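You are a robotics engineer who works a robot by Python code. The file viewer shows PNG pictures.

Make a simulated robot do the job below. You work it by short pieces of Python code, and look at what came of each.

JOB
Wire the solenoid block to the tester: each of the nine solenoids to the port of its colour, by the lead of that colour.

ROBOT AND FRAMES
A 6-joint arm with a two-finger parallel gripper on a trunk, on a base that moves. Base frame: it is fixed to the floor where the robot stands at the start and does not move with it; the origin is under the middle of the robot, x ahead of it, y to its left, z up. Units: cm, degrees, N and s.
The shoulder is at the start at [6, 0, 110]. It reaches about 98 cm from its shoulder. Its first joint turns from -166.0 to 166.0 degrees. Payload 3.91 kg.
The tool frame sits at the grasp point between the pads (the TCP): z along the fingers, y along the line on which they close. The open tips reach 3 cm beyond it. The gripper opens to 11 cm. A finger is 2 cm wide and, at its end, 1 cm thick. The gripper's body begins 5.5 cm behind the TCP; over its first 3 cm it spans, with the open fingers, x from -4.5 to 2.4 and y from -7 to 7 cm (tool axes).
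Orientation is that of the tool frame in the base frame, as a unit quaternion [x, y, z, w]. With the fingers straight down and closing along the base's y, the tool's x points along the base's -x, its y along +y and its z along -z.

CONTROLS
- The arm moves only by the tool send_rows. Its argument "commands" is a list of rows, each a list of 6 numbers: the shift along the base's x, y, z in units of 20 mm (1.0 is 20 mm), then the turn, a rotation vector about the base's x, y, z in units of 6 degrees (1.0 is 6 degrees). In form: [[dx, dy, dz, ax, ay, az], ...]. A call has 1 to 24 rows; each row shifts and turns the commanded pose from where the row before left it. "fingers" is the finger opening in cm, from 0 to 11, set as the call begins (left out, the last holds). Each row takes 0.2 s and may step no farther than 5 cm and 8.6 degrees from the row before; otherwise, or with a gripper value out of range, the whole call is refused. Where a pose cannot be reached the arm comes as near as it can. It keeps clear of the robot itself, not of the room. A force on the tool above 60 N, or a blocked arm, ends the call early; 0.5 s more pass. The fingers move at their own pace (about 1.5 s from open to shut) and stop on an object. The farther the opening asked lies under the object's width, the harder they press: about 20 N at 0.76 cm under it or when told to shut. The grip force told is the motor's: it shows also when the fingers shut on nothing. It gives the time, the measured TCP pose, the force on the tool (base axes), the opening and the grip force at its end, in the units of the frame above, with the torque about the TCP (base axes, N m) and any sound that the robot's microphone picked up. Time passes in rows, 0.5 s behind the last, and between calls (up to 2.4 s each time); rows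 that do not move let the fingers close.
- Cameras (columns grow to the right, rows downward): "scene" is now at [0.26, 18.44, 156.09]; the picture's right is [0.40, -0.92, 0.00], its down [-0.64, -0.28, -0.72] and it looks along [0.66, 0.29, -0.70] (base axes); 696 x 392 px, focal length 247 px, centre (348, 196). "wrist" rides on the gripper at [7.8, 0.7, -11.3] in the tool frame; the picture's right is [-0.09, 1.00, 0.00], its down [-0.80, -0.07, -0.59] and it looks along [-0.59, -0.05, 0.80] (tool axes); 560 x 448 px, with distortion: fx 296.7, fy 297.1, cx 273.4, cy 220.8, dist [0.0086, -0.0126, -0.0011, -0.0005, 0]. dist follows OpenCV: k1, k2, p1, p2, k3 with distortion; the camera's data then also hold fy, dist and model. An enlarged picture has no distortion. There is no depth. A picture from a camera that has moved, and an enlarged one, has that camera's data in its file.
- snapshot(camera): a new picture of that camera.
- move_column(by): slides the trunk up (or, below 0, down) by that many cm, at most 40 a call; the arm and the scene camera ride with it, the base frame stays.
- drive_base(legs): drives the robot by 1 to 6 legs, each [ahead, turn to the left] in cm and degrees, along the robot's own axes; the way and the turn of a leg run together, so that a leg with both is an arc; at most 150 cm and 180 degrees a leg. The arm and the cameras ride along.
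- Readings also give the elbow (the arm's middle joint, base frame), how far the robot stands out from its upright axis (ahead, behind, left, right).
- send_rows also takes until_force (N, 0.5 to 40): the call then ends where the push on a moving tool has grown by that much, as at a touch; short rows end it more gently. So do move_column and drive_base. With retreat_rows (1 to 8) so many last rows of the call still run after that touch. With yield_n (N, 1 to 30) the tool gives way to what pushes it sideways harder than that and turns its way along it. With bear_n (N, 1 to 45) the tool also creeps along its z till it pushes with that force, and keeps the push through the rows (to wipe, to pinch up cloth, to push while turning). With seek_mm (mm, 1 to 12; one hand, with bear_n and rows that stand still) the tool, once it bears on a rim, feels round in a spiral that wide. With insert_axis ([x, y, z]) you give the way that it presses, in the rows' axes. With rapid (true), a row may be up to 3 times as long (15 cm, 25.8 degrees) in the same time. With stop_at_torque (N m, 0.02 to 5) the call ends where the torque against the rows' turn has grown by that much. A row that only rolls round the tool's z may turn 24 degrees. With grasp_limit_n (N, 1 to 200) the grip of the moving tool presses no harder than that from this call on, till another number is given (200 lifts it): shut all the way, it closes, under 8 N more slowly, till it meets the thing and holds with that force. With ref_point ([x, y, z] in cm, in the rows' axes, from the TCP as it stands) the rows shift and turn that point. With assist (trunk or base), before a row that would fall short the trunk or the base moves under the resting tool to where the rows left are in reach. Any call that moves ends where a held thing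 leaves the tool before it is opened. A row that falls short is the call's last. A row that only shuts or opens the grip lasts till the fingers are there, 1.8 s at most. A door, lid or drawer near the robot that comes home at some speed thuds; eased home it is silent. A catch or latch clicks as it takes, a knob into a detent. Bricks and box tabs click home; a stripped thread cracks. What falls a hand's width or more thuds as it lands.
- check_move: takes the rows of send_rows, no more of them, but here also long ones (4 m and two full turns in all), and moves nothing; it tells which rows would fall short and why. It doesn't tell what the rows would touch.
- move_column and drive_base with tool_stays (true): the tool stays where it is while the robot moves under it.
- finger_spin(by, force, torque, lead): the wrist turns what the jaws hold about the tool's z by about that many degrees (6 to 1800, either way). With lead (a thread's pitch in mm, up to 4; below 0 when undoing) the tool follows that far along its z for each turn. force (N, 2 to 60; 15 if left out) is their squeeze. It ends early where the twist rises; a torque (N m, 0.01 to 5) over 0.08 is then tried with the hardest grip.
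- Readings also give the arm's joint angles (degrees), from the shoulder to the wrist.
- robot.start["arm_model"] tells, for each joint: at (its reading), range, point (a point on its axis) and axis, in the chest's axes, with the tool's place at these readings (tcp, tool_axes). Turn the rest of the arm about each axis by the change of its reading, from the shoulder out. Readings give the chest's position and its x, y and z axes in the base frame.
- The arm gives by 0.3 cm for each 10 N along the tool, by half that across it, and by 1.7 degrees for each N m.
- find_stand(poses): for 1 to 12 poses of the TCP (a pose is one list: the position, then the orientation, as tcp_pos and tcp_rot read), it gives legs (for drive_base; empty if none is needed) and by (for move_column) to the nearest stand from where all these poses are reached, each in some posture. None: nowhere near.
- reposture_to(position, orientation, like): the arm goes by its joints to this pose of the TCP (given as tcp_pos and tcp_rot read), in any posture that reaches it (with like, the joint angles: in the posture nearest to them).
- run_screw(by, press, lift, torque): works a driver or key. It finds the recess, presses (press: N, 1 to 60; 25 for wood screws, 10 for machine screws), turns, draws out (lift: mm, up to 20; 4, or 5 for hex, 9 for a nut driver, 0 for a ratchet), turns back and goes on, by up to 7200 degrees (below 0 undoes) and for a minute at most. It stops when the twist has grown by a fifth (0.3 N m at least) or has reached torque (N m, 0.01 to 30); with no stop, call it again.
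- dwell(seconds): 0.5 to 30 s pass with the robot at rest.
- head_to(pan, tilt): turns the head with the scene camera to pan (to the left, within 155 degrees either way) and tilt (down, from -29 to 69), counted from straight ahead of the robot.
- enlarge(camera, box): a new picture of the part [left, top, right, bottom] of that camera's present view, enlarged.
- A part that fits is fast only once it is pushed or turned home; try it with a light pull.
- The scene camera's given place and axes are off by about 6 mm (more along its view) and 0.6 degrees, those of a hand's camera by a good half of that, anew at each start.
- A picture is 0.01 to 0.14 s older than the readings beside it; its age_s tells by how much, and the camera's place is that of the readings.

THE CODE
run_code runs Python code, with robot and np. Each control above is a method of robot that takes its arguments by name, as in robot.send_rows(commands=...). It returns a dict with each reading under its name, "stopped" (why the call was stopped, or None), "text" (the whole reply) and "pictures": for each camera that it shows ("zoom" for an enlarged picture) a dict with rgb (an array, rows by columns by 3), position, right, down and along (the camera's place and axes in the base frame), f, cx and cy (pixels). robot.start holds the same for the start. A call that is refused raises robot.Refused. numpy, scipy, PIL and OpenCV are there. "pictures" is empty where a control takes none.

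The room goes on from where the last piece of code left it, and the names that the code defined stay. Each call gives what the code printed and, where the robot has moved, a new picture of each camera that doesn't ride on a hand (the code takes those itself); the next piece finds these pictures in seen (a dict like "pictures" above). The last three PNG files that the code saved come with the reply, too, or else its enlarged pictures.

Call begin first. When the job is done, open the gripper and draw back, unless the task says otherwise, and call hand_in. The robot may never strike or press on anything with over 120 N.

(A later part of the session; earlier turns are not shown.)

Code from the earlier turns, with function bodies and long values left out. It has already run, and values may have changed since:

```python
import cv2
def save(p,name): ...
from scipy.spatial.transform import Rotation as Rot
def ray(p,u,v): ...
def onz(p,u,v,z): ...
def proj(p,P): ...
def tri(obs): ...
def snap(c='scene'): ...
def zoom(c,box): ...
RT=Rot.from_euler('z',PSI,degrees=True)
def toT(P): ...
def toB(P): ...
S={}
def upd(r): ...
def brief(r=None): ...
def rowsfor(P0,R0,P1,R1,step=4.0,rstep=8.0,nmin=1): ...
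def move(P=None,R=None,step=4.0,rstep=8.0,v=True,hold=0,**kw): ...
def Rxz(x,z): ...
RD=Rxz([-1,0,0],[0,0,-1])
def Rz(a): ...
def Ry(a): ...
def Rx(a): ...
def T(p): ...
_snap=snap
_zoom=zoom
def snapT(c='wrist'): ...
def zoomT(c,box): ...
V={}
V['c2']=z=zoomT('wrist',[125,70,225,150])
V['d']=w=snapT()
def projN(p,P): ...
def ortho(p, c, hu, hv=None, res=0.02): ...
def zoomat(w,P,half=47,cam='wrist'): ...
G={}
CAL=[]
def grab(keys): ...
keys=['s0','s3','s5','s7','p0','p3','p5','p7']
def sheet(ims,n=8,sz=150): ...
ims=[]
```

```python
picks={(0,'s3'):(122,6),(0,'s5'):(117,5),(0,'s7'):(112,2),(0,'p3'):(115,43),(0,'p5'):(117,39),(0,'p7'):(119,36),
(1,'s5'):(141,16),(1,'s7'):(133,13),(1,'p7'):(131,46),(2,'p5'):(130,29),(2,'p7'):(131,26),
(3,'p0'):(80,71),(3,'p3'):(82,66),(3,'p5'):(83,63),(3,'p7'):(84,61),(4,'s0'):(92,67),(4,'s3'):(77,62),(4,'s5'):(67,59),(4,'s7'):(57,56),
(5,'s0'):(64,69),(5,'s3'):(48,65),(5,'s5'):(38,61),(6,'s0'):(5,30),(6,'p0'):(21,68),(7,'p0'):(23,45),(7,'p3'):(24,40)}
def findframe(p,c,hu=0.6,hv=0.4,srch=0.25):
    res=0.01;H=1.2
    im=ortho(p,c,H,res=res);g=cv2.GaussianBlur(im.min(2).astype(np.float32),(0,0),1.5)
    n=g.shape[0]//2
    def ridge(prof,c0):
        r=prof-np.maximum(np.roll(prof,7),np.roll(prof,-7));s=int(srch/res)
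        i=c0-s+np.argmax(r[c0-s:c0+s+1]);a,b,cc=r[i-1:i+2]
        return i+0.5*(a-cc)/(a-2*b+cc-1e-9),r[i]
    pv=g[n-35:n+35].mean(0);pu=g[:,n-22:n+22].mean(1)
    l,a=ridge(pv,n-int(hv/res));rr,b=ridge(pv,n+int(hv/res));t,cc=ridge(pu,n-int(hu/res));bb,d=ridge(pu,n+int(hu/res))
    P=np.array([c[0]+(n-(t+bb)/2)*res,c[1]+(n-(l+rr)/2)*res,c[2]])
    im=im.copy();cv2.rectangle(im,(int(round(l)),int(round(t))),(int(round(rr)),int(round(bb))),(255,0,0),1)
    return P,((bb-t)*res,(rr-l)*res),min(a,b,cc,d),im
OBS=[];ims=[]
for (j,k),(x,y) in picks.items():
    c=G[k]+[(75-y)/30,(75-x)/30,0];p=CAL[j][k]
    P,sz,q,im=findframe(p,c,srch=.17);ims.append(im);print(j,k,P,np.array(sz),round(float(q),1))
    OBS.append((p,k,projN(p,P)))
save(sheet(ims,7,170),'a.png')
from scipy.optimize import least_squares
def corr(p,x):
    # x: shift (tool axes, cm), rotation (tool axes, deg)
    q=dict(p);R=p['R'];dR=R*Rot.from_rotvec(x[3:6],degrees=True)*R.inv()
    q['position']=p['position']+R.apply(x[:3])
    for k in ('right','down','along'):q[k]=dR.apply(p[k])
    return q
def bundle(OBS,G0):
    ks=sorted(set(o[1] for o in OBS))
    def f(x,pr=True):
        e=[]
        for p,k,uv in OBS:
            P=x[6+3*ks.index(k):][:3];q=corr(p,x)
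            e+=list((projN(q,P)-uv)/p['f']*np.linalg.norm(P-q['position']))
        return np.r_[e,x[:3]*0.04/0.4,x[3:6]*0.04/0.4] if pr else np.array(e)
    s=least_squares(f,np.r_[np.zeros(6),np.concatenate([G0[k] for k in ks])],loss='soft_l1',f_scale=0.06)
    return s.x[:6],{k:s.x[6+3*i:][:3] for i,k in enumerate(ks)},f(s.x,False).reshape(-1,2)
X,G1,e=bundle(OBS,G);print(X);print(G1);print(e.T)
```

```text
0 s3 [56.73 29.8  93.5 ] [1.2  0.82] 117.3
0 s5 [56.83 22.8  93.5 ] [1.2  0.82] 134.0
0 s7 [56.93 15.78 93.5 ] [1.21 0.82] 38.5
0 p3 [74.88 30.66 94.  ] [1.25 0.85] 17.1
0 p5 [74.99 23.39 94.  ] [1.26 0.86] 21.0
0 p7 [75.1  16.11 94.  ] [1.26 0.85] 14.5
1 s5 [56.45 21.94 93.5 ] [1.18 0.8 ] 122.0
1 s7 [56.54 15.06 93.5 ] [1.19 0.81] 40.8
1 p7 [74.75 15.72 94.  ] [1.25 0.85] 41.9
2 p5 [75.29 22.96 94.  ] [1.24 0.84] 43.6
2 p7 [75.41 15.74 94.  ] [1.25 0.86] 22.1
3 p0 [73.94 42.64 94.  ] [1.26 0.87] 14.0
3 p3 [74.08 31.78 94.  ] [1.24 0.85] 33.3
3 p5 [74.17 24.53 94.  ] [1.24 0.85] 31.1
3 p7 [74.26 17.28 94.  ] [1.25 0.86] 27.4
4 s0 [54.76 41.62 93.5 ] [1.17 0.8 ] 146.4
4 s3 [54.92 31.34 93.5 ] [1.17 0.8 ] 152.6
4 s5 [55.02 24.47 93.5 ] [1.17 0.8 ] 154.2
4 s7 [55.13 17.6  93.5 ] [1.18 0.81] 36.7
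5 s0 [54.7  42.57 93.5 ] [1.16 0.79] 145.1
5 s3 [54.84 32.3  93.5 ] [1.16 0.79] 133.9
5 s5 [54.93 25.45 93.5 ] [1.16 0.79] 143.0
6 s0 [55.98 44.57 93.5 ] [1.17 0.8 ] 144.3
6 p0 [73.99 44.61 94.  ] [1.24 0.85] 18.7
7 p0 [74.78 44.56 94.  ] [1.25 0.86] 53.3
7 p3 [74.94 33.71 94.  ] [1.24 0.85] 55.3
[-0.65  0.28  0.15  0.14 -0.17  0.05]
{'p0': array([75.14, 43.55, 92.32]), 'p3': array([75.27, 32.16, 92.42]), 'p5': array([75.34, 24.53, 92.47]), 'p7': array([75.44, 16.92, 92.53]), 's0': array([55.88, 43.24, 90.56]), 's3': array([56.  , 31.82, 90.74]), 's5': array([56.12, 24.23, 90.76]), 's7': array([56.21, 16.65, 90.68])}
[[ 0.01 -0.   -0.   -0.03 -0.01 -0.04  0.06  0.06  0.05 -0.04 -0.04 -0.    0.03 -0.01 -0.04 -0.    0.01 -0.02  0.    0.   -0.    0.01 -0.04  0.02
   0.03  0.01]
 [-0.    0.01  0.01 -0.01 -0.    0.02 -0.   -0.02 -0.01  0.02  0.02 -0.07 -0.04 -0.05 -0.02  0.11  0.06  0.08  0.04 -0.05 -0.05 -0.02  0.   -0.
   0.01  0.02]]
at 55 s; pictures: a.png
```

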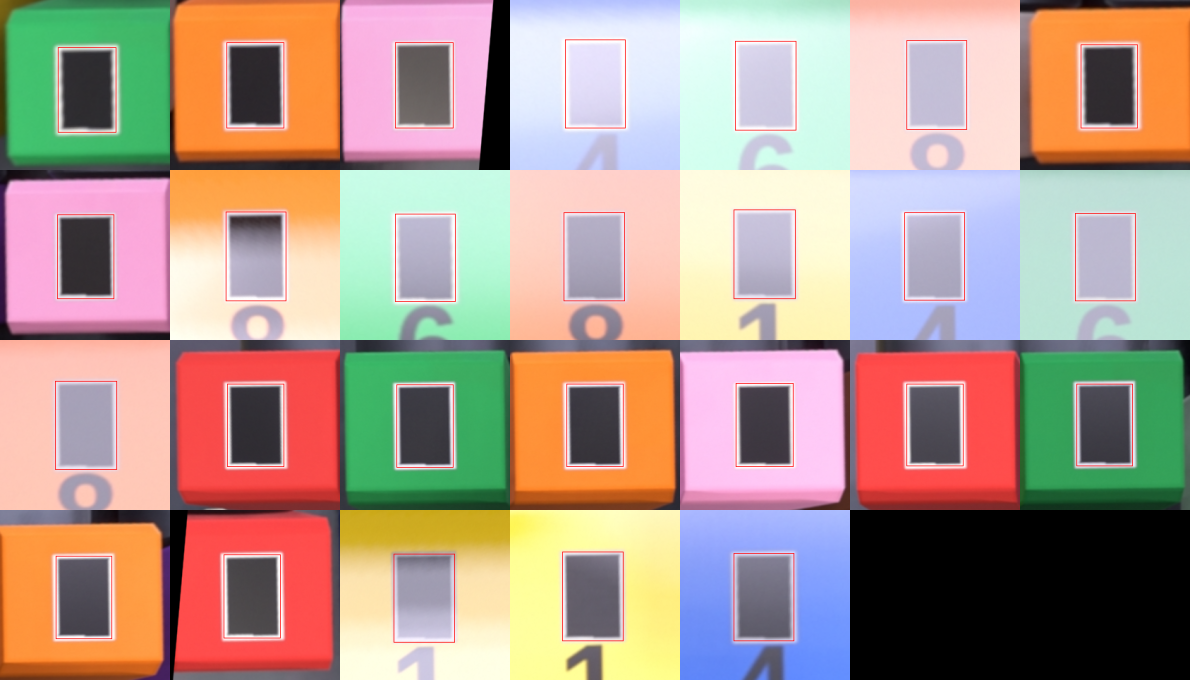

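```python
AM=robot.start['arm_model']
JI=[0,1,3,4,5,6]
LO=np.array([AM['range'][i][0] for i in JI]);HI=np.array([AM['range'][i][1] for i in JI])
def chest():
    r=S['r'];return toT(r['chest position']),RT.inv()*Rot.from_matrix(np.array(r['chest axes']).T)
_ax=[np.array(AM['axis'][i])/np.linalg.norm(AM['axis'][i]) for i in JI];_pt=[np.array(AM['point'][i]) for i in JI];_at=[AM['at'][i] for i in JI]
_TA=np.array(AM['tool_axes']).T
def _rot(a,t):
    K=np.array([[0,-a[2],a[1]],[a[2],0,-a[0]],[-a[1],a[0],0]]);return np.eye(3)+np.sin(t)*K+(1-np.cos(t))*K@K
def fk(q,ch=None,pts=False):
    cp,cR=ch or chest();R=cR.as_matrix();t=np.array(cp,float);out=[]
    for a,p,a0,qq in zip(_ax,_pt,_at,q):
        out.append(R@p+t)
        M=_rot(a,np.radians(qq-a0));t=t+R@(p-M@p);R=R@M
    P=R@np.array(AM['tcp'])+t
    return (P,R@_TA,out) if pts else (P,R@_TA)
def q6(): return np.array(S['r']['joint angles'])[JI]
def ik(P,R,q0,ch=None):
    ch=ch or chest();Rm=R.as_matrix()
    def f(q):
        p,M=fk(q,ch);return np.r_[p-P,Rot.from_matrix(M@Rm.T).as_rotvec()*20]
    s=least_squares(f,q0,method='lm',max_nfev=300);return s.x,np.linalg.norm(s.fun)
def pathq(poses,q0=None,ch=None,start=None):
    q=q6() if q0 is None else q0;P0,R0=start or (S['P'],S['R']);qs=[];em=0
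    for P1,R1 in poses:
        P1=np.array(P1,float);dr=(R1*R0.inv()).as_rotvec();n=int(max(1,np.linalg.norm(P1-P0)/5,np.degrees(np.linalg.norm(dr))/10))
        for t in np.linspace(0,1,n+1)[1:]:
            q,e=ik(P0+(P1-P0)*t,Rot.from_rotvec(dr*t)*R0,q,ch);qs.append(q);em=max(em,e)
        P0,R0=P1,R1
    qs=np.array(qs);return qs,em,np.minimum(qs-LO,HI-qs).min(0)
upd(robot.dwell(seconds=0.5))
p,M=fk(q6());print(p-S['P'],Rot.from_matrix(M@S['R'].as_matrix().T).as_rotvec(degrees=True))
for k in range(9):
    G['s%d'%k]=np.array([55.87+0.046*k,43.23-3.8*k,90.7]);G['p%d'%k]=np.array([75.14+0.043*k,43.55-3.8*k,92.45])
def RinsL(a): return Rx(-a)*Rz(-90)*RD
def RinsR(a): return Rx(a)*Rz(90)*RD
for P,R in [([74,40,108],RinsL(35)),([57,36,104],RinsL(35)),([57,36,106],RinsL(-35)),([58,28,106],Ry(-35)*RD),([58,22,106],RinsR(-35)),([57,22,104],RinsR(35)),([74,20,108],RinsR(35))]:
    qs,e,m=pathq([(P,R)]);print(qs[-1],e,m)
    if m.min()<2 or e>0.1: break
    move(P,R);d=grab(keys);print(list(d))
    if len(CAL)==10: save(zoomT('scene',[270,40,450,220]),'b.png')
ims=[]
for j,d in enumerate(CAL[8:]):
    for k in keys:
        im=ortho(corr(d[k],X),G[k],1.5) if k in d else np.zeros((251,251,3),np.uint8)
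        ims.append(im)
save(sheet(ims,8,120),'a.png')
```

```text
[ 0.    0.07 -0.05] [-0.03 -0.17  0.05]
[-20.07  32.58  90.17 -34.14  73.84 124.62] 2.875555463905587e-14 [143.93  85.42  53.93 129.86  41.16  47.38]
t 57.4 P [ 73.97  40.14 107.92] z [ 0.01 -0.58 -0.82] F [ 0.26  0.37 -0.5 ] w 11.01 g 0.1 J [-20.5, 32.7, 0.0, 90.3, -34.5, 73.8, 125.3] stop None
['w', 's3', 's5', 's7', 'p3', 'p5', 'p7']
[-22.97  15.91 125.58 -37.68  59.85 138.45] 3.0048235809827204e-14 [141.03  91.58  21.42 126.32  46.49  33.55]
t 59.9 P [ 56.99  35.9  103.96] z [-0.01 -0.57 -0.82] F [-0.98  0.85 -0.8 ] w 11.01 g 0.0 J [-22.9, 15.9, 0.0, 125.4, -37.2, 59.8, 138.1] stop None
['w', 's3', 's5', 's7', 'p3', 'p5', 'p7']
[ 11.61  11.   128.57  42.18  56.76  49.4 ] 1.0622492818940738e-13 [146.21  91.34  18.43 121.82  58.24  44.95]
t 63.3 P [ 57.02  36.29 106.2 ] z [ 0.    0.57 -0.82] F [ 0.44  0.24 -0.2 ] w 11.01 g 0.1 J [11.4, 10.8, 0.0, 128.6, 42.4, 56.8, 49.8] stop None
['w', 's0', 'p0']
[  8.41  -2.95 146.04  65.62   5.33 -72.51] 7.494630645983031e-14 [153.99  81.05   0.96  98.38  61.17  99.49]
at 64 s; pictures: scene, b.png, a.png
```

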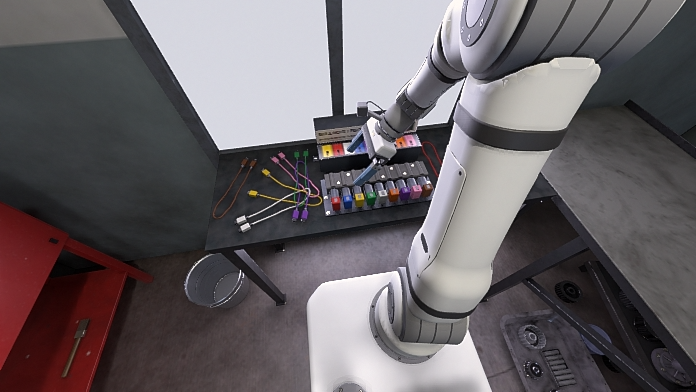

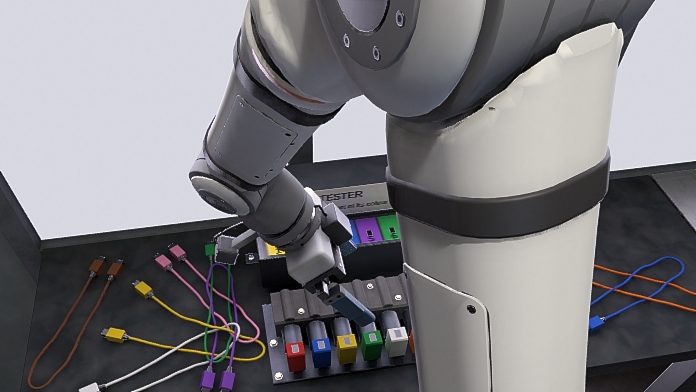

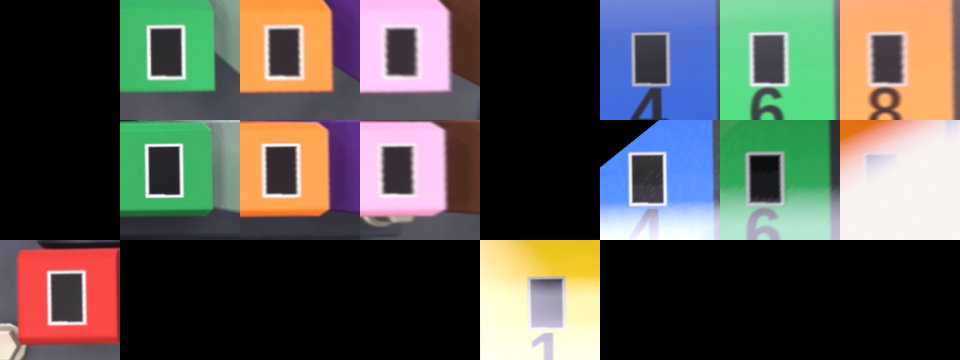

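```python
for path in [[([60,30,110],RinsL(0)),([62,28,110],Ry(25)*RD)],[([60,22,110],RinsR(0)),([58,20,106],RinsR(-35))],[([57,22,104],RinsR(35))],[([74,20,108],RinsR(35))]]:
    qs,e,m=pathq(path);print(qs[-1],e,m)
    if m.min()<2 or e>0.1: break
    for P,R in path: move(P,R)
    d=grab(keys);print(list(d))
ims=[];O2=[]
for j,d in enumerate(CAL):
    for k in keys:
        if k not in d: continue
        p=d[k];q=corr(p,X);c=G[k].copy()
        best=None
        for dv in (-.3,-.15,0,.15,.3):
            P,sz,qq,im=findframe(q,c+[0,dv,0],hu=.655,hv=.445,srch=.12)
            if best is None or qq>best[2]: best=(P,sz,qq,im)
        P,sz,qq,im=best
        ok=qq>8 and abs(sz[0]-1.31)<.05 and abs(sz[1]-.89)<.05
        if j>=8: print(j,k,P-G[k],np.array(sz),round(float(qq),1),ok);ims.append(im)
        if ok:O2.append((p,k,projN(q,P)))
save(sheet(ims,9,130),'a.png')
X,G1,e=bundle(O2,G);print(len(O2),X);print(G1);print(e.T)
```

```text
[  4.36  21.62 101.71  -1.9   81.6   -3.76] 1.0696827613565366e-13 [155.34  90.6   21.7  135.04  33.4   84.8 ]
t 65.8 P [ 59.76  29.73 109.97] z [-0.  0. -1.] F [ 0.58 -0.19  0.4 ] w 11.01 g 0.1 J [2.9, 6.6, 0.0, 119.6, 0.0, 53.8, 87.0] stop None
t 68.6 P [ 62.12  28.09 109.94] z [-0.42  0.01 -0.91] F [ 0.14 -0.43  1.1 ] w 11.01 g 0.1 J [4.4, 21.9, 0.0, 101.5, -1.5, 81.6, -4.0] stop None
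['w', 's0', 's3', 's5', 's7']
[  0.23  11.23 128.25 -47.28  51.33 -56.31] 3.922880691772269e-14 [150.22  91.75  18.75 116.72  36.17  68.14]
t 72.3 P [ 60.05  21.91 110.07] z [ 0.  0. -1.] F [0.75 0.29 0.4 ] w 11.01 g 0.0 J [13.8, 8.1, 0.0, 117.5, 0.2, 54.1, -104.2] stop None
t 73.7 P [ 57.94  19.99 106.05] z [-0.   -0.57 -0.82] F [-0.54 -0.93  0.5 ] w 11.01 g 0.0 J [0.2, 11.2, 0.0, 128.4, -47.4, 51.3, -56.1] stop None
['w', 's7', 'p7']
[  30.06   18.85  120.92   33.51   63.94 -141.56] 2.6252974601326964e-14 [133.94  92.84  19.69 130.49  51.06  30.44]
t 76.9 P [ 57.02  21.93 103.98] z [-0.    0.57 -0.82] F [-0.14  0.43  0.4 ] w 11.01 g 0.1 J [29.9, 18.9, 0.0, 120.7, 33.2, 64.1, -141.4] stop None
['w', 's0', 's3', 's5', 'p0', 'p3']
[  23.48   34.54   86.73   32.69   76.75 -126.4 ] 2.650243064930942e-14 [136.67  83.46  36.41 130.91  38.25  35.67]
t 79.3 P [ 74.04  19.91 107.97] z [-0.01  0.58 -0.82] F [ 0.17  0.48 -0.1 ] w 11.01 g 0.1 J [23.3, 34.7, 0.0, 86.4, 32.5, 77.2, -125.9] stop None
['w', 's0', 's3', 'p0', 'p3', 'p5']
8 s3 [-0.1  -0.11  0.  ] [1.31 1.  ] 0.3 False
8 s5 [-0.13  0.4   0.  ] [1.28 0.88] 0.6 False
8 s7 [ 0.01 -0.11  0.  ] [1.29 0.91] -0.2 False
8 p3 [0.02 0.23 0.  ] [1.3  0.88] 77.3 True
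8 p5 [0.02 0.28 0.  ] [1.3  0.88] 69.3 True
8 p7 [0.02 0.32 0.  ] [1.31 0.9 ] 33.6 True
9 s3 [0.02 0.39 0.  ] [1.33 0.88] 0.2 False
9 s5 [ 0.03 -0.33  0.  ] [1.21 0.71] 0.1 False
9 s7 [ 0.06 -0.03  0.  ] [1.32 0.97] -0.4 False
9 p3 [0.02 0.31 0.  ] [1.29 0.88] 81.5 True
9 p5 [0.02 0.38 0.  ] [1.3  0.88] 36.6 True
9 p7 [ 0.02 -0.29  0.  ] [1.13 0.83] -0.1 False
10 s0 [ 0.06 -0.17  0.  ] [1.29 0.88] 128.8 True
10 p0 [-0.09 -0.17  0.  ] [1.31 0.9 ] 20.9 True
11 s0 [-0.03 -0.09  0.  ] [1.3  0.88] -0.7 False
11 s3 [-0.05  0.25  0.  ] [1.18 0.94] -0.0 False
11 s5 [-0.03 -0.43  0.  ] [1.17 0.88] -0.3 False
11 s7 [0.04 0.32 0.  ] [1.23 0.71] -0.0 False
12 s7 [-0.02  0.11  0.  ] [1.3  0.89] 38.3 True
12 p7 [-0.1   0.05  0.  ] [1.31 0.9 ] 51.7 True
13 s0 [-0.03 -0.4   0.  ] [1.29 0.89] 43.6 True
13 s3 [-0.01 -0.31  0.  ] [1.29 0.88] 119.3 True
13 s5 [ 0.   -0.25  0.  ] [1.29 0.88] 139.1 True
13 p0 [-0.01  0.37  0.  ] [1.04 0.95] -0.2 False
13 p3 [ 0.04 -0.33  0.  ] [1.24 0.88] 0.2 False
14 s0 [-0.01 -0.2   0.  ] [1.3  0.89] 51.7 True
14 s3 [ 0.01 -0.18  0.  ] [1.3  0.88] 105.3 True
14 p0 [-0.13 -0.13  0.  ] [1.34 0.92] 33.5 True
14 p3 [-0.11 -0.16  0.  ] [1.3  0.89] 74.5 True
14 p5 [-0.1  -0.18  0.  ] [1.3  0.89] 60.2 True
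46 [-0.82  0.21  0.39  0.07  0.1   0.01]
{'p0': array([75.07, 43.52, 92.15]), 'p3': array([75.27, 32.19, 92.22]), 'p5': array([75.36, 24.59, 92.18]), 'p7': array([75.46, 16.95, 92.18]), 's0': array([55.87, 43.21, 90.37]), 's3': array([56.04, 31.81, 90.46]), 's5': array([56.16, 24.22, 90.51]), 's7': array([56.25, 16.65, 90.44])}
[[-0.01 -0.01 -0.01 -0.04 -0.    0.01  0.05  0.05  0.07  0.06 -0.04 -0.04  0.07  0.1   0.08  0.02  0.05  0.02 -0.01  0.02  0.02  0.02  0.01 -0.01
  -0.03  0.03  0.03 -0.01  0.03  0.01  0.01  0.01 -0.1  -0.11 -0.02  0.02 -0.05 -0.13 -0.01 -0.01 -0.01 -0.02 -0.02 -0.05 -0.08 -0.08]
 [-0.01 -0.02 -0.01  0.05  0.03 -0.01 -0.01 -0.06 -0.08  0.01  0.06 -0.01 -0.15 -0.06 -0.07 -0.06  0.05  0.05  0.06  0.02 -0.11 -0.07 -0.05  0.
   0.08  0.    0.08  0.04  0.01 -0.04 -0.01  0.06  0.03  0.05 -0.    0.    0.04  0.08  0.03  0.03  0.03 -0.06 -0.04 -0.07 -0.   -0.04]]
at 80 s; pictures: scene, a.png
```

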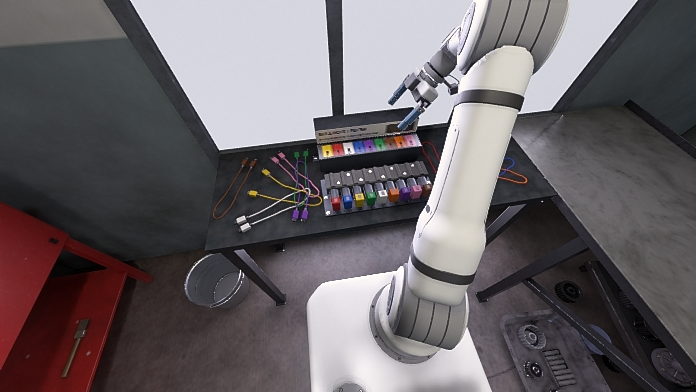

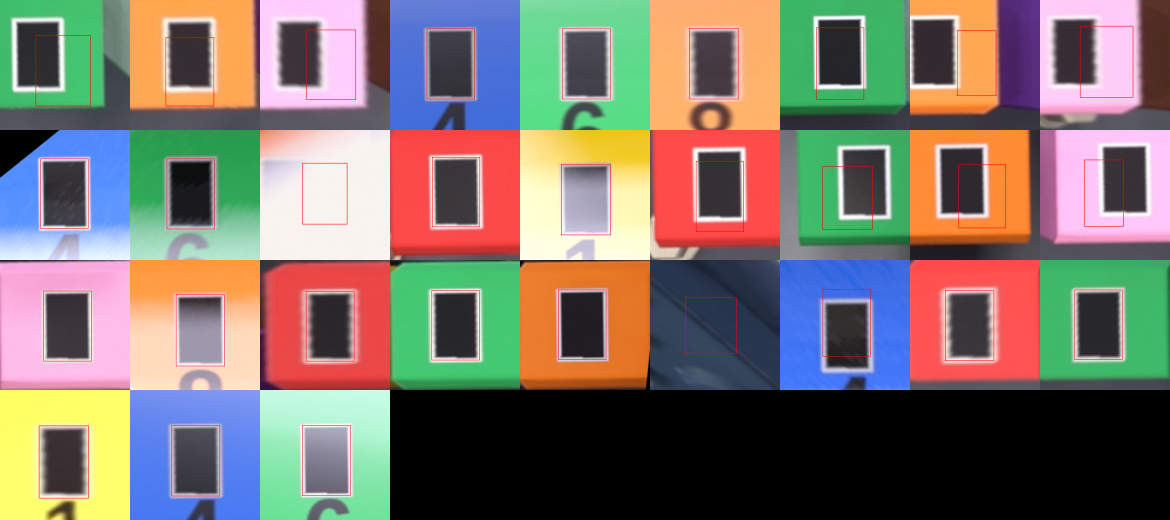

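```python
def findsock(q,c,rng=(-.3,-.15,0,.15,.3)):
    best=None
    for du in rng:
      for dv in rng:
        P,sz,qq,im=findframe(q,c+[du,dv,0],hu=.65,hv=.44,srch=.1)
        ok=qq>8 and abs(sz[0]-1.30)<.05 and abs(sz[1]-.885)<.05
        if best is None or (ok,qq)>(best[4],best[2]): best=(P,sz,qq,im,ok)
    return best
G.update(G1)
O2=[];tags=[]
for j,d in enumerate(CAL):
    for k in keys:
        if k not in d: continue
        p=d[k];q=corr(p,X)
        P,sz,qq,im,ok=findsock(q,G[k].copy(),(-.15,0,.15))
        if ok:O2.append((p,k,projN(q,P)));tags.append((j,k))
X,G1,e=bundle(O2,G);print(len(O2),X);print(G1);print(np.sqrt((e**2).mean()))
print([(t,np.round(x,2).tolist()) for t,x in zip(tags,e) if np.abs(x).max()>.08])
move([62,20,112],RinsR(0));move([56,10,108],RD,fingers=2.0,hold=8)
w=snapT();save(w,'a.png')
zf=zoomT('wrist',[200,110,360,238]);q=corr(zf,X);im=zf['rgb'].copy()
hw=S['r']['width']/2
for s in (-1,1):
  for x in (-1,1):
    for zz in (3,0):
      u,v=projN(q,S['P']+S['R'].apply([x,s*hw,zz]));cv2.circle(im,(int(u),int(v)),2,(255,0,0),-1)
      u,v=projN(zf,S['P']+S['R'].apply([x,s*hw,zz]));cv2.circle(im,(int(u),int(v)),2,(0,255,0),-1)
save(im,'b.png')
```

```text
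53 [-0.84  0.17  0.42  0.03  0.17 -0.1 ]
{'p0': array([75.06, 43.56, 92.12]), 'p3': array([75.25, 32.2 , 92.15]), 'p5': array([75.37, 24.59, 92.13]), 'p7': array([75.48, 16.94, 92.13]), 's0': array([55.86, 43.21, 90.3 ]), 's3': array([56.05, 31.81, 90.35]), 's5': array([56.18, 24.19, 90.49]), 's7': array([56.28, 16.6 , 90.41])}
0.05584944038780195
[((1, 'p7'), [0.05, -0.1]), ((2, 'p5'), [-0.05, 0.08]), ((3, 'p0'), [0.12, -0.1]), ((3, 'p3'), [0.12, -0.06]), ((3, 'p5'), [0.09, -0.05]), ((4, 's0'), [0.03, 0.1]), ((4, 's3'), [0.04, 0.09]), ((4, 's5'), [-0.01, 0.11]), ((5, 's0'), [0.04, -0.1]), ((9, 's3'), [-0.11, 0.1]), ((9, 'p3'), [-0.12, 0.02]), ((9, 'p5'), [-0.11, 0.07]), ((11, 's7'), [0.04, -0.11]), ((12, 'p7'), [-0.14, 0.1])]
t 81.7 P [ 62.01  20.06 112.19] z [ 0.01  0.   -1.  ] F [0.77 0.39 0.1 ] w 11.01 g 0.1 J [15.4, 9.6, 0.0, 112.0, 0.0, 57.9, -105.3] stop None
t 85.8 P [ 55.99  10.05 107.92] z [ 0.    0.01 -1.  ] F [ 0.08 -0.11  0.9 ] w 1.98 g 0.1 J [30.9, 10.9, 0.0, 117.7, 0.3, 51.4, -31.3] stop None
at 86 s; pictures: scene, a.png, b.png
```

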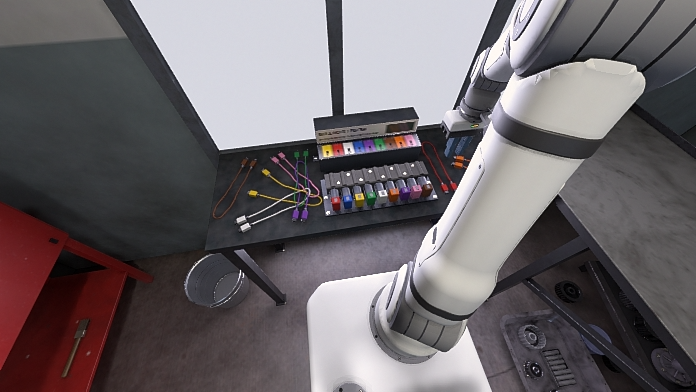

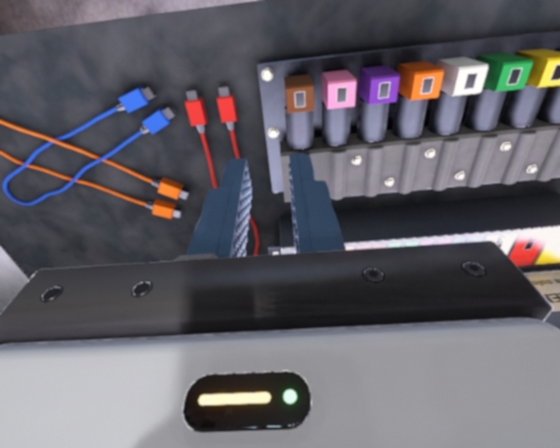

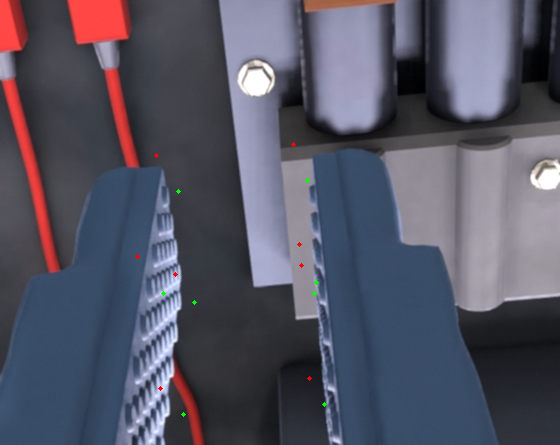

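```python
_T=T
def C(p): return corr(p,X)
def look(P,half=60):
    w=C(snapT());z=zoomat(w,P,half)
    return w,(None if z is None else C(z))
print(onz(C(w),211,108,86.5))
c=onz(C(w),211,108,86.5)
move([56,c[1],97],RD,fingers=8,hold=6)
w,za=look(c,56);save(za,'a.png')
move([c[0],c[1]-1,97],Rz(90)*RD,hold=2)
w,zb=look(c,56);save(zb,'b.png')
move([c[0]+2,c[1]-4,98],Rz(45)*RD,hold=2)
w,zc=look(c,56);save(zc,'c.png')
```

```text
[57.41  3.74 86.5 ]
t 87.9 P [56.21  3.59 96.98] z [-0.  0. -1.] F [0.2  0.68 0.6 ] w 7.99 g 0.1 J [37.5, 25.3, 0.0, 116.9, -0.2, 37.8, -37.5] stop None
t 90.9 P [57.33  2.87 96.97] z [ 0. -0. -1.] F [-0.05  0.31 -0.5 ] w 7.99 g 0.0 J [37.5, 26.8, 0.0, 114.4, 0.1, 38.7, -127.7] stop None
t 92.5 P [59.29 -0.36 98.08] z [ 0. -0. -1.] F [-0.44 -0.94  0.2 ] w 7.99 g 0.1 J [38.9, 29.6, 0.0, 107.1, 0.1, 43.2, -83.5] stop None
at 93 s; pictures: scene, a.png, b.png, c.png
```

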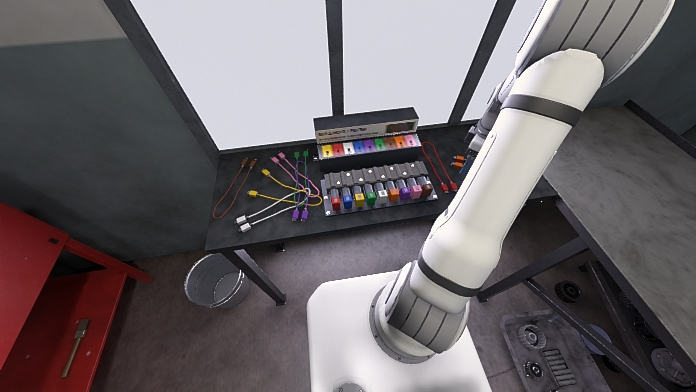

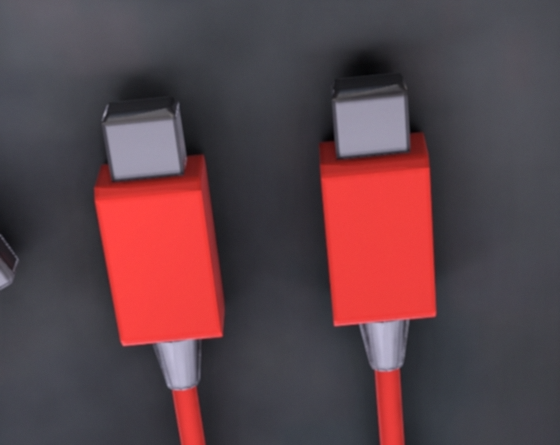

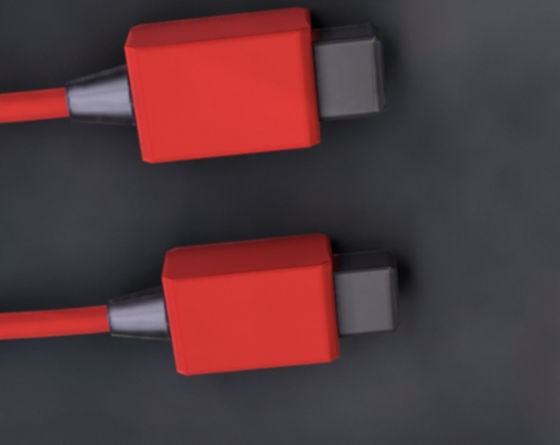

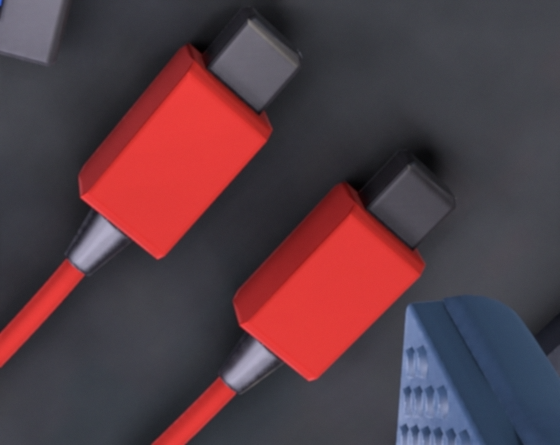

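```python
pts={'fl':[(96,188),(311,30),(207,62)],'fr':[(208,185),(316,144),(271,133)],'bl':[(122,344),(129,52),(86,194)],'br':[(223,335),(146,162),(161,259)],
'tl':[(105,125),(376,40),(250,20)],'tr':[(175,118),(379,110),(297,66)],'cone':[(186,388),(68,103),(76,267)],
'2fl':[(321,168),(333,262),(358,202)],'2fr':[(429,163),(334,361),(423,268)],'2bl':[(336,325),(169,281),(243,322)],'2br':[(436,316),(181,375),(312,381)]}
Q={}
for k,v in pts.items():
    Q[k],e=tri([(p,*uv) for p,uv in zip((za,zb,zc),v)]);print(k,Q[k],np.array(e))
print('bottom',tri([(za,103,165),(zb,306,8),(zc,188,45)]),tri([(za,322,143),(zb,328,235),(zc,343,182)]))
save(np.hstack([ortho(p,[57.3,3.7,86.3],4,4,.02) for p in (za,zb,zc)]),'a.png')
```

```text
fl [56.58  1.12 86.63] [0.04 0.17 0.2 ]
fr [56.71  2.71 86.39] [0.08 0.08 0.16]
bl [59.12  1.12 86.6 ] [0.03 0.13 0.15]
br [59.15  2.71 86.49] [0.03 0.11 0.13]
tl [55.75  1.34 86.35] [0.04 0.1  0.13]
tr [55.77  2.35 86.22] [0.05 0.08 0.13]
cone [60.24  1.93 85.99] [0.05 0.08 0.13]
2fl [56.57  4.42 86.54] [0.06 0.1  0.15]
2fr [56.65  6.02 86.51] [0.05 0.11 0.16]
2bl [59.08  4.48 86.54] [0.05 0.09 0.14]
2br [59.09  6.06 86.52] [0.03 0.1  0.13]
bottom (array([56.68,  1.08, 85.38]), [0.02870642558358578, 0.11587623749829372, 0.13486819248580514]) (array([56.63,  4.47, 85.31]), [0.03596203074724253, 0.0958681016737828, 0.12998448964618994])
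at 93 s; pictures: a.png
```

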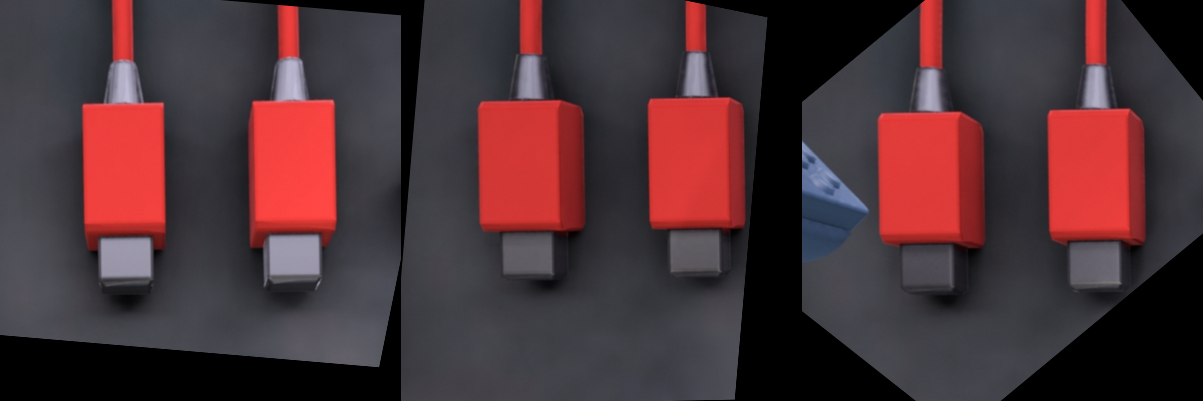

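```python
ZT=85.2
def mosaic(p,box,n=2):
    # several enlarged pictures covering box
    l,t,r,b=box;out=[]
    for i in range(n):
        for j in range(n):
            out.append(C(zoomT('wrist',[l+(r-l)*i/n-4*(i>0),t+(b-t)*j/n-4*(j>0),l+(r-l)*(i+1)/n+4*(i<n-1),t+(b-t)*(j+1)/n+4*(j<n-1)])))
    return out
def orthoM(ps,c,hu,hv,res):
    o=None
    for p in ps:
        im=ortho(p,c,hu,hv,res);q=dict(p);q['rgb']=np.full(p['rgb'].shape[:2],255,np.uint8);m=ortho(q,c,hu,hv,res)==255
        if o is None:o=im
        else:o[m]=im[m]
    return o
def grid(im,c,hu,hv,res,st=5):
    im=im.copy()
    for u in np.arange(np.ceil((c[0]-hu)/st)*st,c[0]+hu,st):
        y=int(round((c[0]+hu-u)/res));cv2.line(im,(0,y),(10,y),(0,255,255),1);cv2.putText(im,'%g'%u,(12,y+4),0,.4,(0,255,255),1)
        for v in np.arange(np.ceil((c[1]-hv)/st)*st,c[1]+hv,st):
            x=int(round((c[1]+hv-v)/res));cv2.drawMarker(im,(x,y),(0,255,255),cv2.MARKER_CROSS,5,1)
    for v in np.arange(np.ceil((c[1]-hv)/st)*st,c[1]+hv,st):
        x=int(round((c[1]+hv-v)/res));cv2.putText(im,'%g'%v,(x-8,12),0,.4,(0,255,255),1)
    return im
def survey(c,hu=20,hv=24,res=.05,z=None,name='a.png'):
    w=C(snapT());ps=[w]+mosaic(w,[0,0,280,240],2)+mosaic(w,[280,0,560,240],2)
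    c=[c[0],c[1],z or ZT+.8]
    im=grid(orthoM(ps,c,hu,hv,res),c,hu,hv,res);save(im,name);return ps
move([62,-2,110],RD,fingers=11)
move([74,-2,114],Ry(15)*RD,hold=2)
psR=survey([68,-3],name='a.png')
move([70,30,118],Ry(15)*RD)
move([72,62,116],Ry(15)*RD,hold=2)
psL=survey([68,63],name='b.png')
save(zoomT('scene',[150,20,330,200]),'c.png')
```

```text
t 94.2 P [ 62.19  -1.86 110.06] z [ 0. -0. -1.] F [ 0.71 -0.   -0.4 ] w 11.01 g 0.1 J [38.4, 24.3, 0.0, 94.2, 0.2, 61.3, -38.8] stop None
t 95.8 P [ 73.99  -1.93 114.04] z [-0.26 -0.   -0.97] F [-0.13 -0.18 -0.4 ] w 11.01 g 0.1 J [29.4, 46.1, 0.0, 51.8, -7.3, 95.3, -29.3] stop None
t 98.0 P [ 70.    29.77 117.74] z [-0.26 -0.   -0.97] F [ 0.11  0.08 -0.7 ] w 11.01 g 0.0 J [1.9, 23.2, 0.0, 84.5, -0.6, 87.2, -1.8] stop None
t 100.4 P [ 71.86  62.15 116.04] z [-0.26  0.   -0.97] F [ 0.35 -0.36  0.5 ] w 11.01 g 0.0 J [-27.7, 38.6, 0.0, 61.8, 7.1, 92.8, 27.1] stop None
at 100 s; pictures: scene, a.png, b.png, c.png
```

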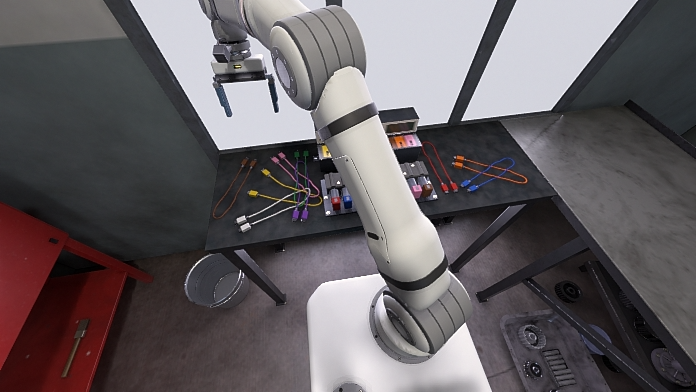

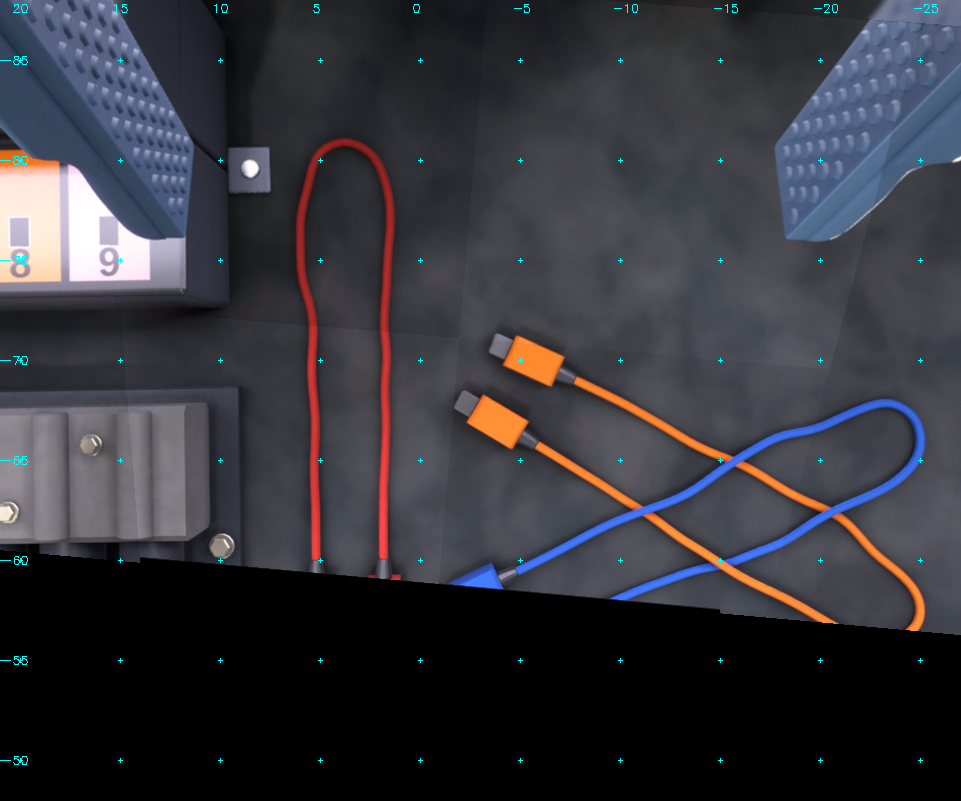

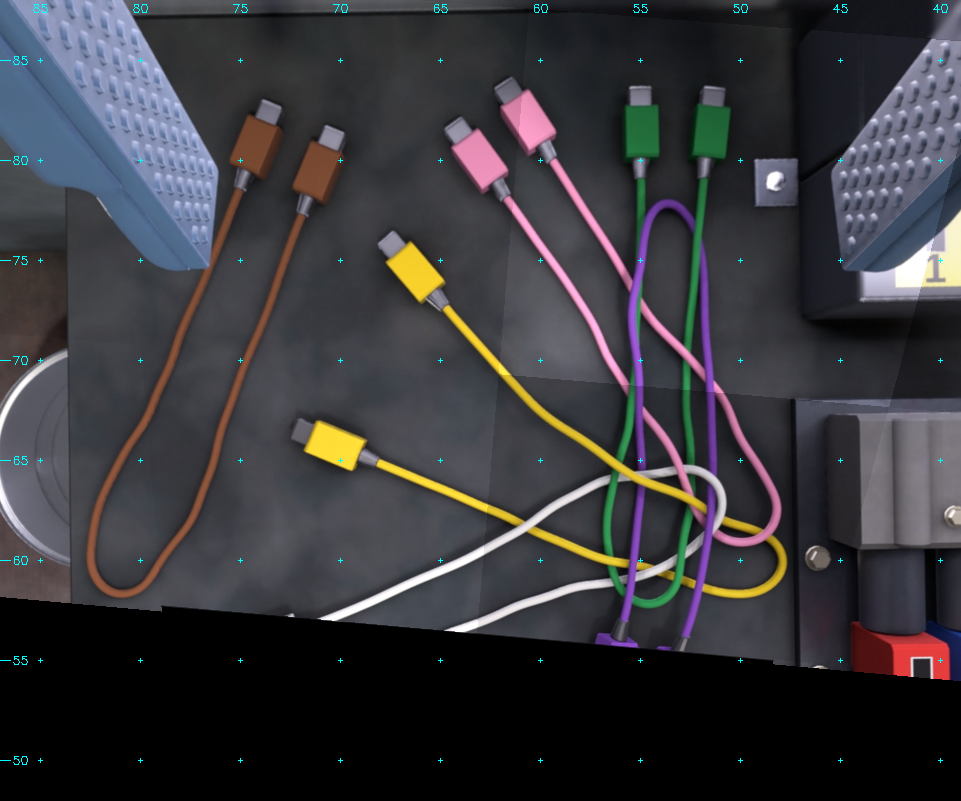

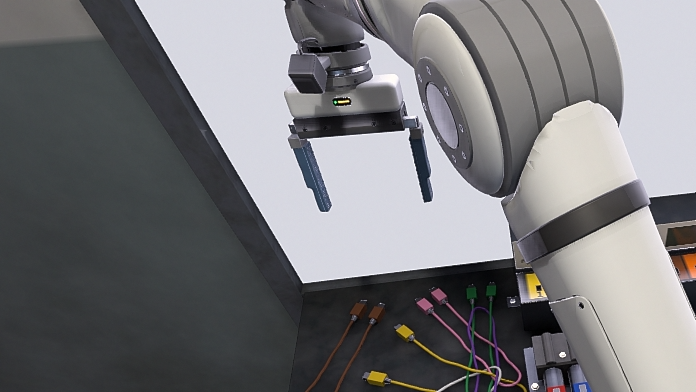

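```python
move([66,58,104],Ry(10)*RD,hold=2)
psL=survey([64,56],hu=15,hv=13,res=.03,name='a.png',z=ZT+.5)
w=C(snapT());z=C(zoomat(w,[62,53,85.7],70));save(z,'b.png')
move([58,62,112],Rz(-90)*RD,hold=2)
sT=snapT('scene');zg=zoomat(sT,S['P']+[0,0,8],75,'scene');save(zg,'c.png')
```

```text
t 101.7 P [ 66.03  57.69 103.95] z [-0.18  0.01 -0.98] F [-0.23 -0.17  1.6 ] w 11.01 g 0.1 J [-27.3, 31.0, 0.0, 94.0, 5.5, 63.9, 24.4] stop None
t 104.6 P [ 57.89  62.24 112.05] z [ 0. -0. -1.] F [-0.34  0.45 -0.2 ] w 11.01 g 0.1 J [-38.5, 16.2, 0.0, 102.9, -0.2, 60.8, 128.6] stop None
at 105 s; pictures: scene, a.png, b.png, c.png
```

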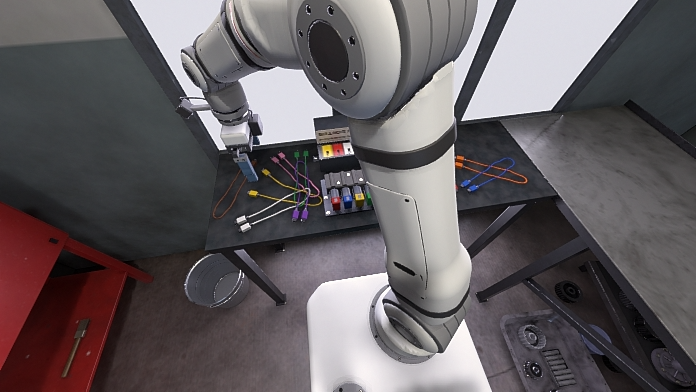

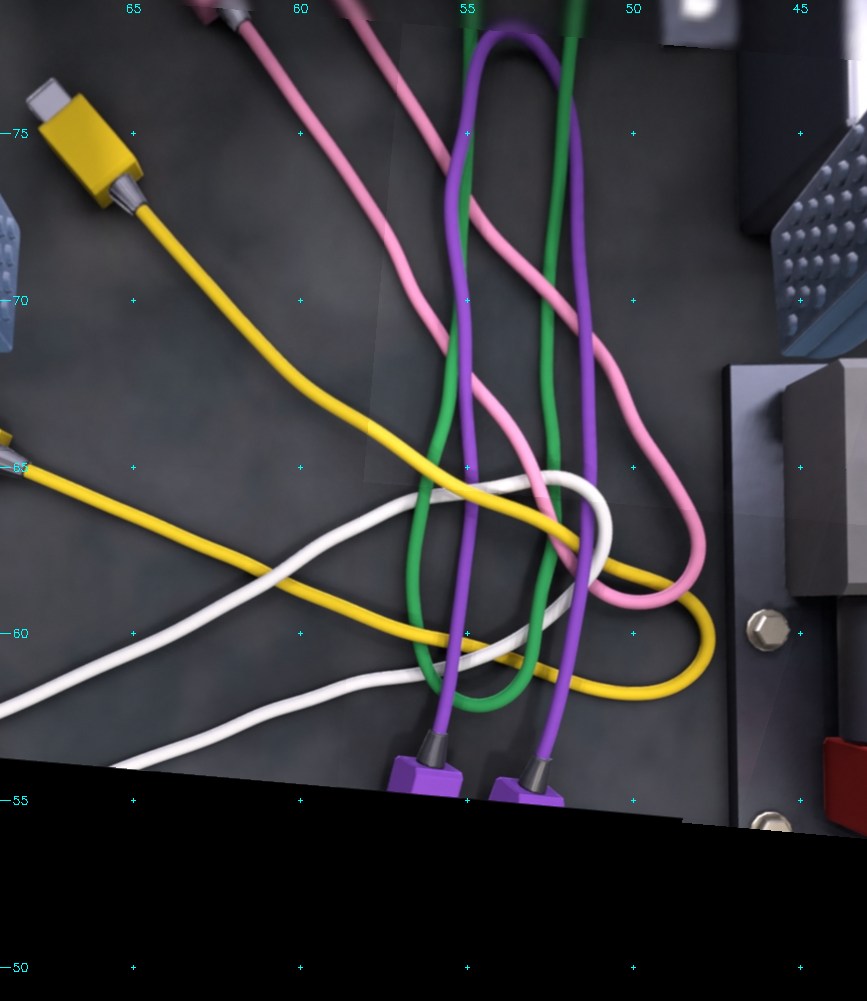

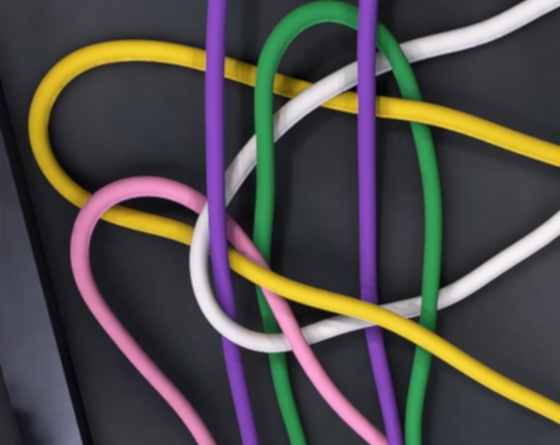

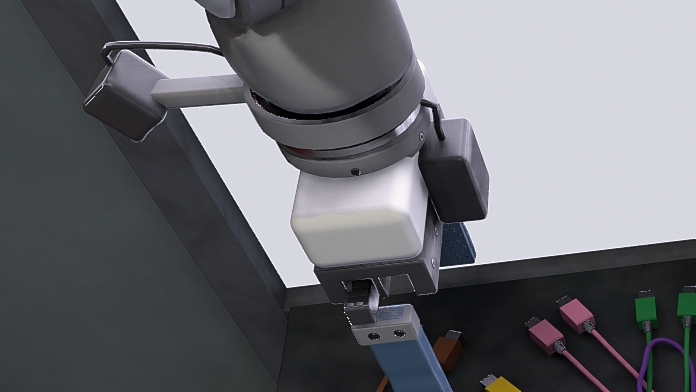

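```python
from scipy import ndimage as ndi
HUE={'red':(172,6),'orange':(7,19),'yellow':(20,34),'green':(50,88),'blue':(102,120),'purple':(124,148),'pink':(150,178),'brown':(3,18)}
def cmask(rgb,col):
    h,s,v=[x.astype(int) for x in cv2.split(cv2.cvtColor(cv2.GaussianBlur(rgb,(0,0),1),cv2.COLOR_RGB2HSV))]
    if col=='white': return (s<50)&(v>150)
    a,b=HUE[col];m=((h>=a)&(h<=b)) if a<b else ((h>=a)|(h<=b))
    smin={'pink':55,'brown':80,'blue':140,'purple':100}.get(col,110)
    return m&(s>smin)&(v>45)
DIM=np.array([2.6,1.6,1.3]);TNG=np.array([1.0,1.16,0.74])
SG=np.array([[i,j,k] for i in(-1,1) for j in(-1,1) for k in(-1,1)])
EDG=[(a,b) for a in range(8) for b in range(a+1,8) if np.abs(SG[a]-SG[b]).sum()==2]
def boxpts(c,R,dim,off=(0,0,0)): return c+R.apply(SG*dim/2+np.array(off))
def drawplug(p,c,R,im=None,col=(0,255,255)):
    im=p['rgb'].copy() if im is None else im
    for dim,off in((DIM,(0,0,0)),(TNG,(DIM[0]/2+TNG[0]/2,0,0))):
        uv=projN(p,boxpts(c,R,dim,off));cam=R.inv().apply(p['position']-c)-off
        for a,b in EDG:
            if any(SG[a][i]==SG[b][i] and cam[i]*SG[a][i]>dim[i]/2 for i in range(3)):
                cv2.line(im,tuple((uv[a]*16).astype(int).tolist()),tuple((uv[b]*16).astype(int).tolist()),col,1,cv2.LINE_AA,4)
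    return im
def sdf(p,col,c):
    m=cmask(p['rgb'],col);ppc=p['f']/np.linalg.norm(np.array(c)-p['position'])
    m=ndi.binary_fill_holes(m) if False else m
    return (ndi.distance_transform_edt(~m)-ndi.distance_transform_edt(m))/ppc,m,ppc
def silh(p,c,R,dim):
    cam=R.inv().apply(p['position']-c);P=boxpts(c,R,dim);out=[]
    for a,b in EDG:
        vis=[cam[i]*SG[a][i]>dim[i]/2 for i in range(3) if SG[a][i]==SG[b][i]]
        if sum(vis)==1: out.append((a,b))
    return out
def silres(p,D,c,R,dim,ed):
    P=boxpts(c,R,dim);t=np.linspace(.12,.88,12)[:,None]
    uv=projN(p,np.concatenate([P[a]*(1-t)+P[b]*t for a,b in ed]))
    return ndi.map_coordinates(D,[uv[:,1],uv[:,0]],order=1,mode='nearest')
def plugR(yaw,pitch=0,roll=0): return Rot.from_euler('ZYX',[yaw,pitch,roll],degrees=True)
def fitplug(p,col,c0,yaw0,z=None,roll=0):
    z=z or ZT+(DIM[2]/2 if roll==0 else DIM[1]/2)
    c0=np.array([c0[0],c0[1],z]);D,m,ppc=sdf(p,col,c0)
    # start: centre of the nearest thick blob
    lab,n=ndi.label(D<-.38);uv=projN(p,c0)
    if n:
        cs=np.array(ndi.center_of_mass(D<-.38,lab,range(1,n+1)))[:,::-1];i=np.argmin(np.linalg.norm(cs-uv,axis=1))
        c0=onz(p,*cs[i],z)
    best=None
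    for dy in(-25,0,25):
        x=np.r_[c0[:2],yaw0+dy]
        for fs in(.2,.06,.03):
            ed=silh(p,np.r_[x[:2],z],plugR(x[2],0,roll),DIM)
            s=least_squares(lambda x:silres(p,D,np.r_[x[:2],z],plugR(x[2],0,roll),DIM,ed),x,loss='cauchy',f_scale=fs,x_scale=[1,1,40],diff_step=None);x=s.x
        sc=np.minimum(np.abs(s.fun),.15).mean()
        if best is None or sc<best[0]:best=(sc,x)
    sc,x=best
    return np.r_[x[:2],z],x[2],sc
ims=[]
for p in (za,zb,zc):
    im=None
    for c0 in([57.9,1.9],[57.9,5.2]):
        c,y,sc=fitplug(p,'red',c0,180);print(c,y,sc)
        D,_,_=sdf(p,'red',c);ed=silh(p,c,plugR(y),DIM)
        s=least_squares(lambda x:silres(p,D,np.r_[x[:2],c[2]],plugR(x[2]),x[3:],ed),np.r_[c[:2],y,DIM],loss='cauchy',f_scale=.03);print('   ',s.x)
        im=drawplug(p,c,plugR(y),im)
    ims.append(im)
save(np.hstack(ims),'a.png')
```

```text
[57.94  1.85 85.85] 181.08381531008266 0.042332365739390254
    [ 57.98   1.83 181.01   2.49   1.66   1.25]
[57.87  5.22 85.85] 181.1591515900404 0.04483565328196185
    [ 57.91   5.22 180.61   2.37   1.65   1.54]
[58.04  1.88 85.85] 181.0673411017055 0.01958550842817117
    [ 58.04   1.9  181.04   2.61   1.66   1.25]
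[57.99  5.25 85.85] 181.69456716188756 0.016559636691852564
    [ 57.99   5.26 181.27   2.61   1.67   1.22]
[57.8   1.9  85.85] 180.89060940144384 0.0368232207795519
    [ 57.81   1.92 180.86   2.57   1.67   1.21]
[57.76  5.28 85.85] 180.39680817823137 0.037184459806622217
    [ 57.76   5.28 181.11   2.56   1.7    1.12]
at 105 s; pictures: a.png
```

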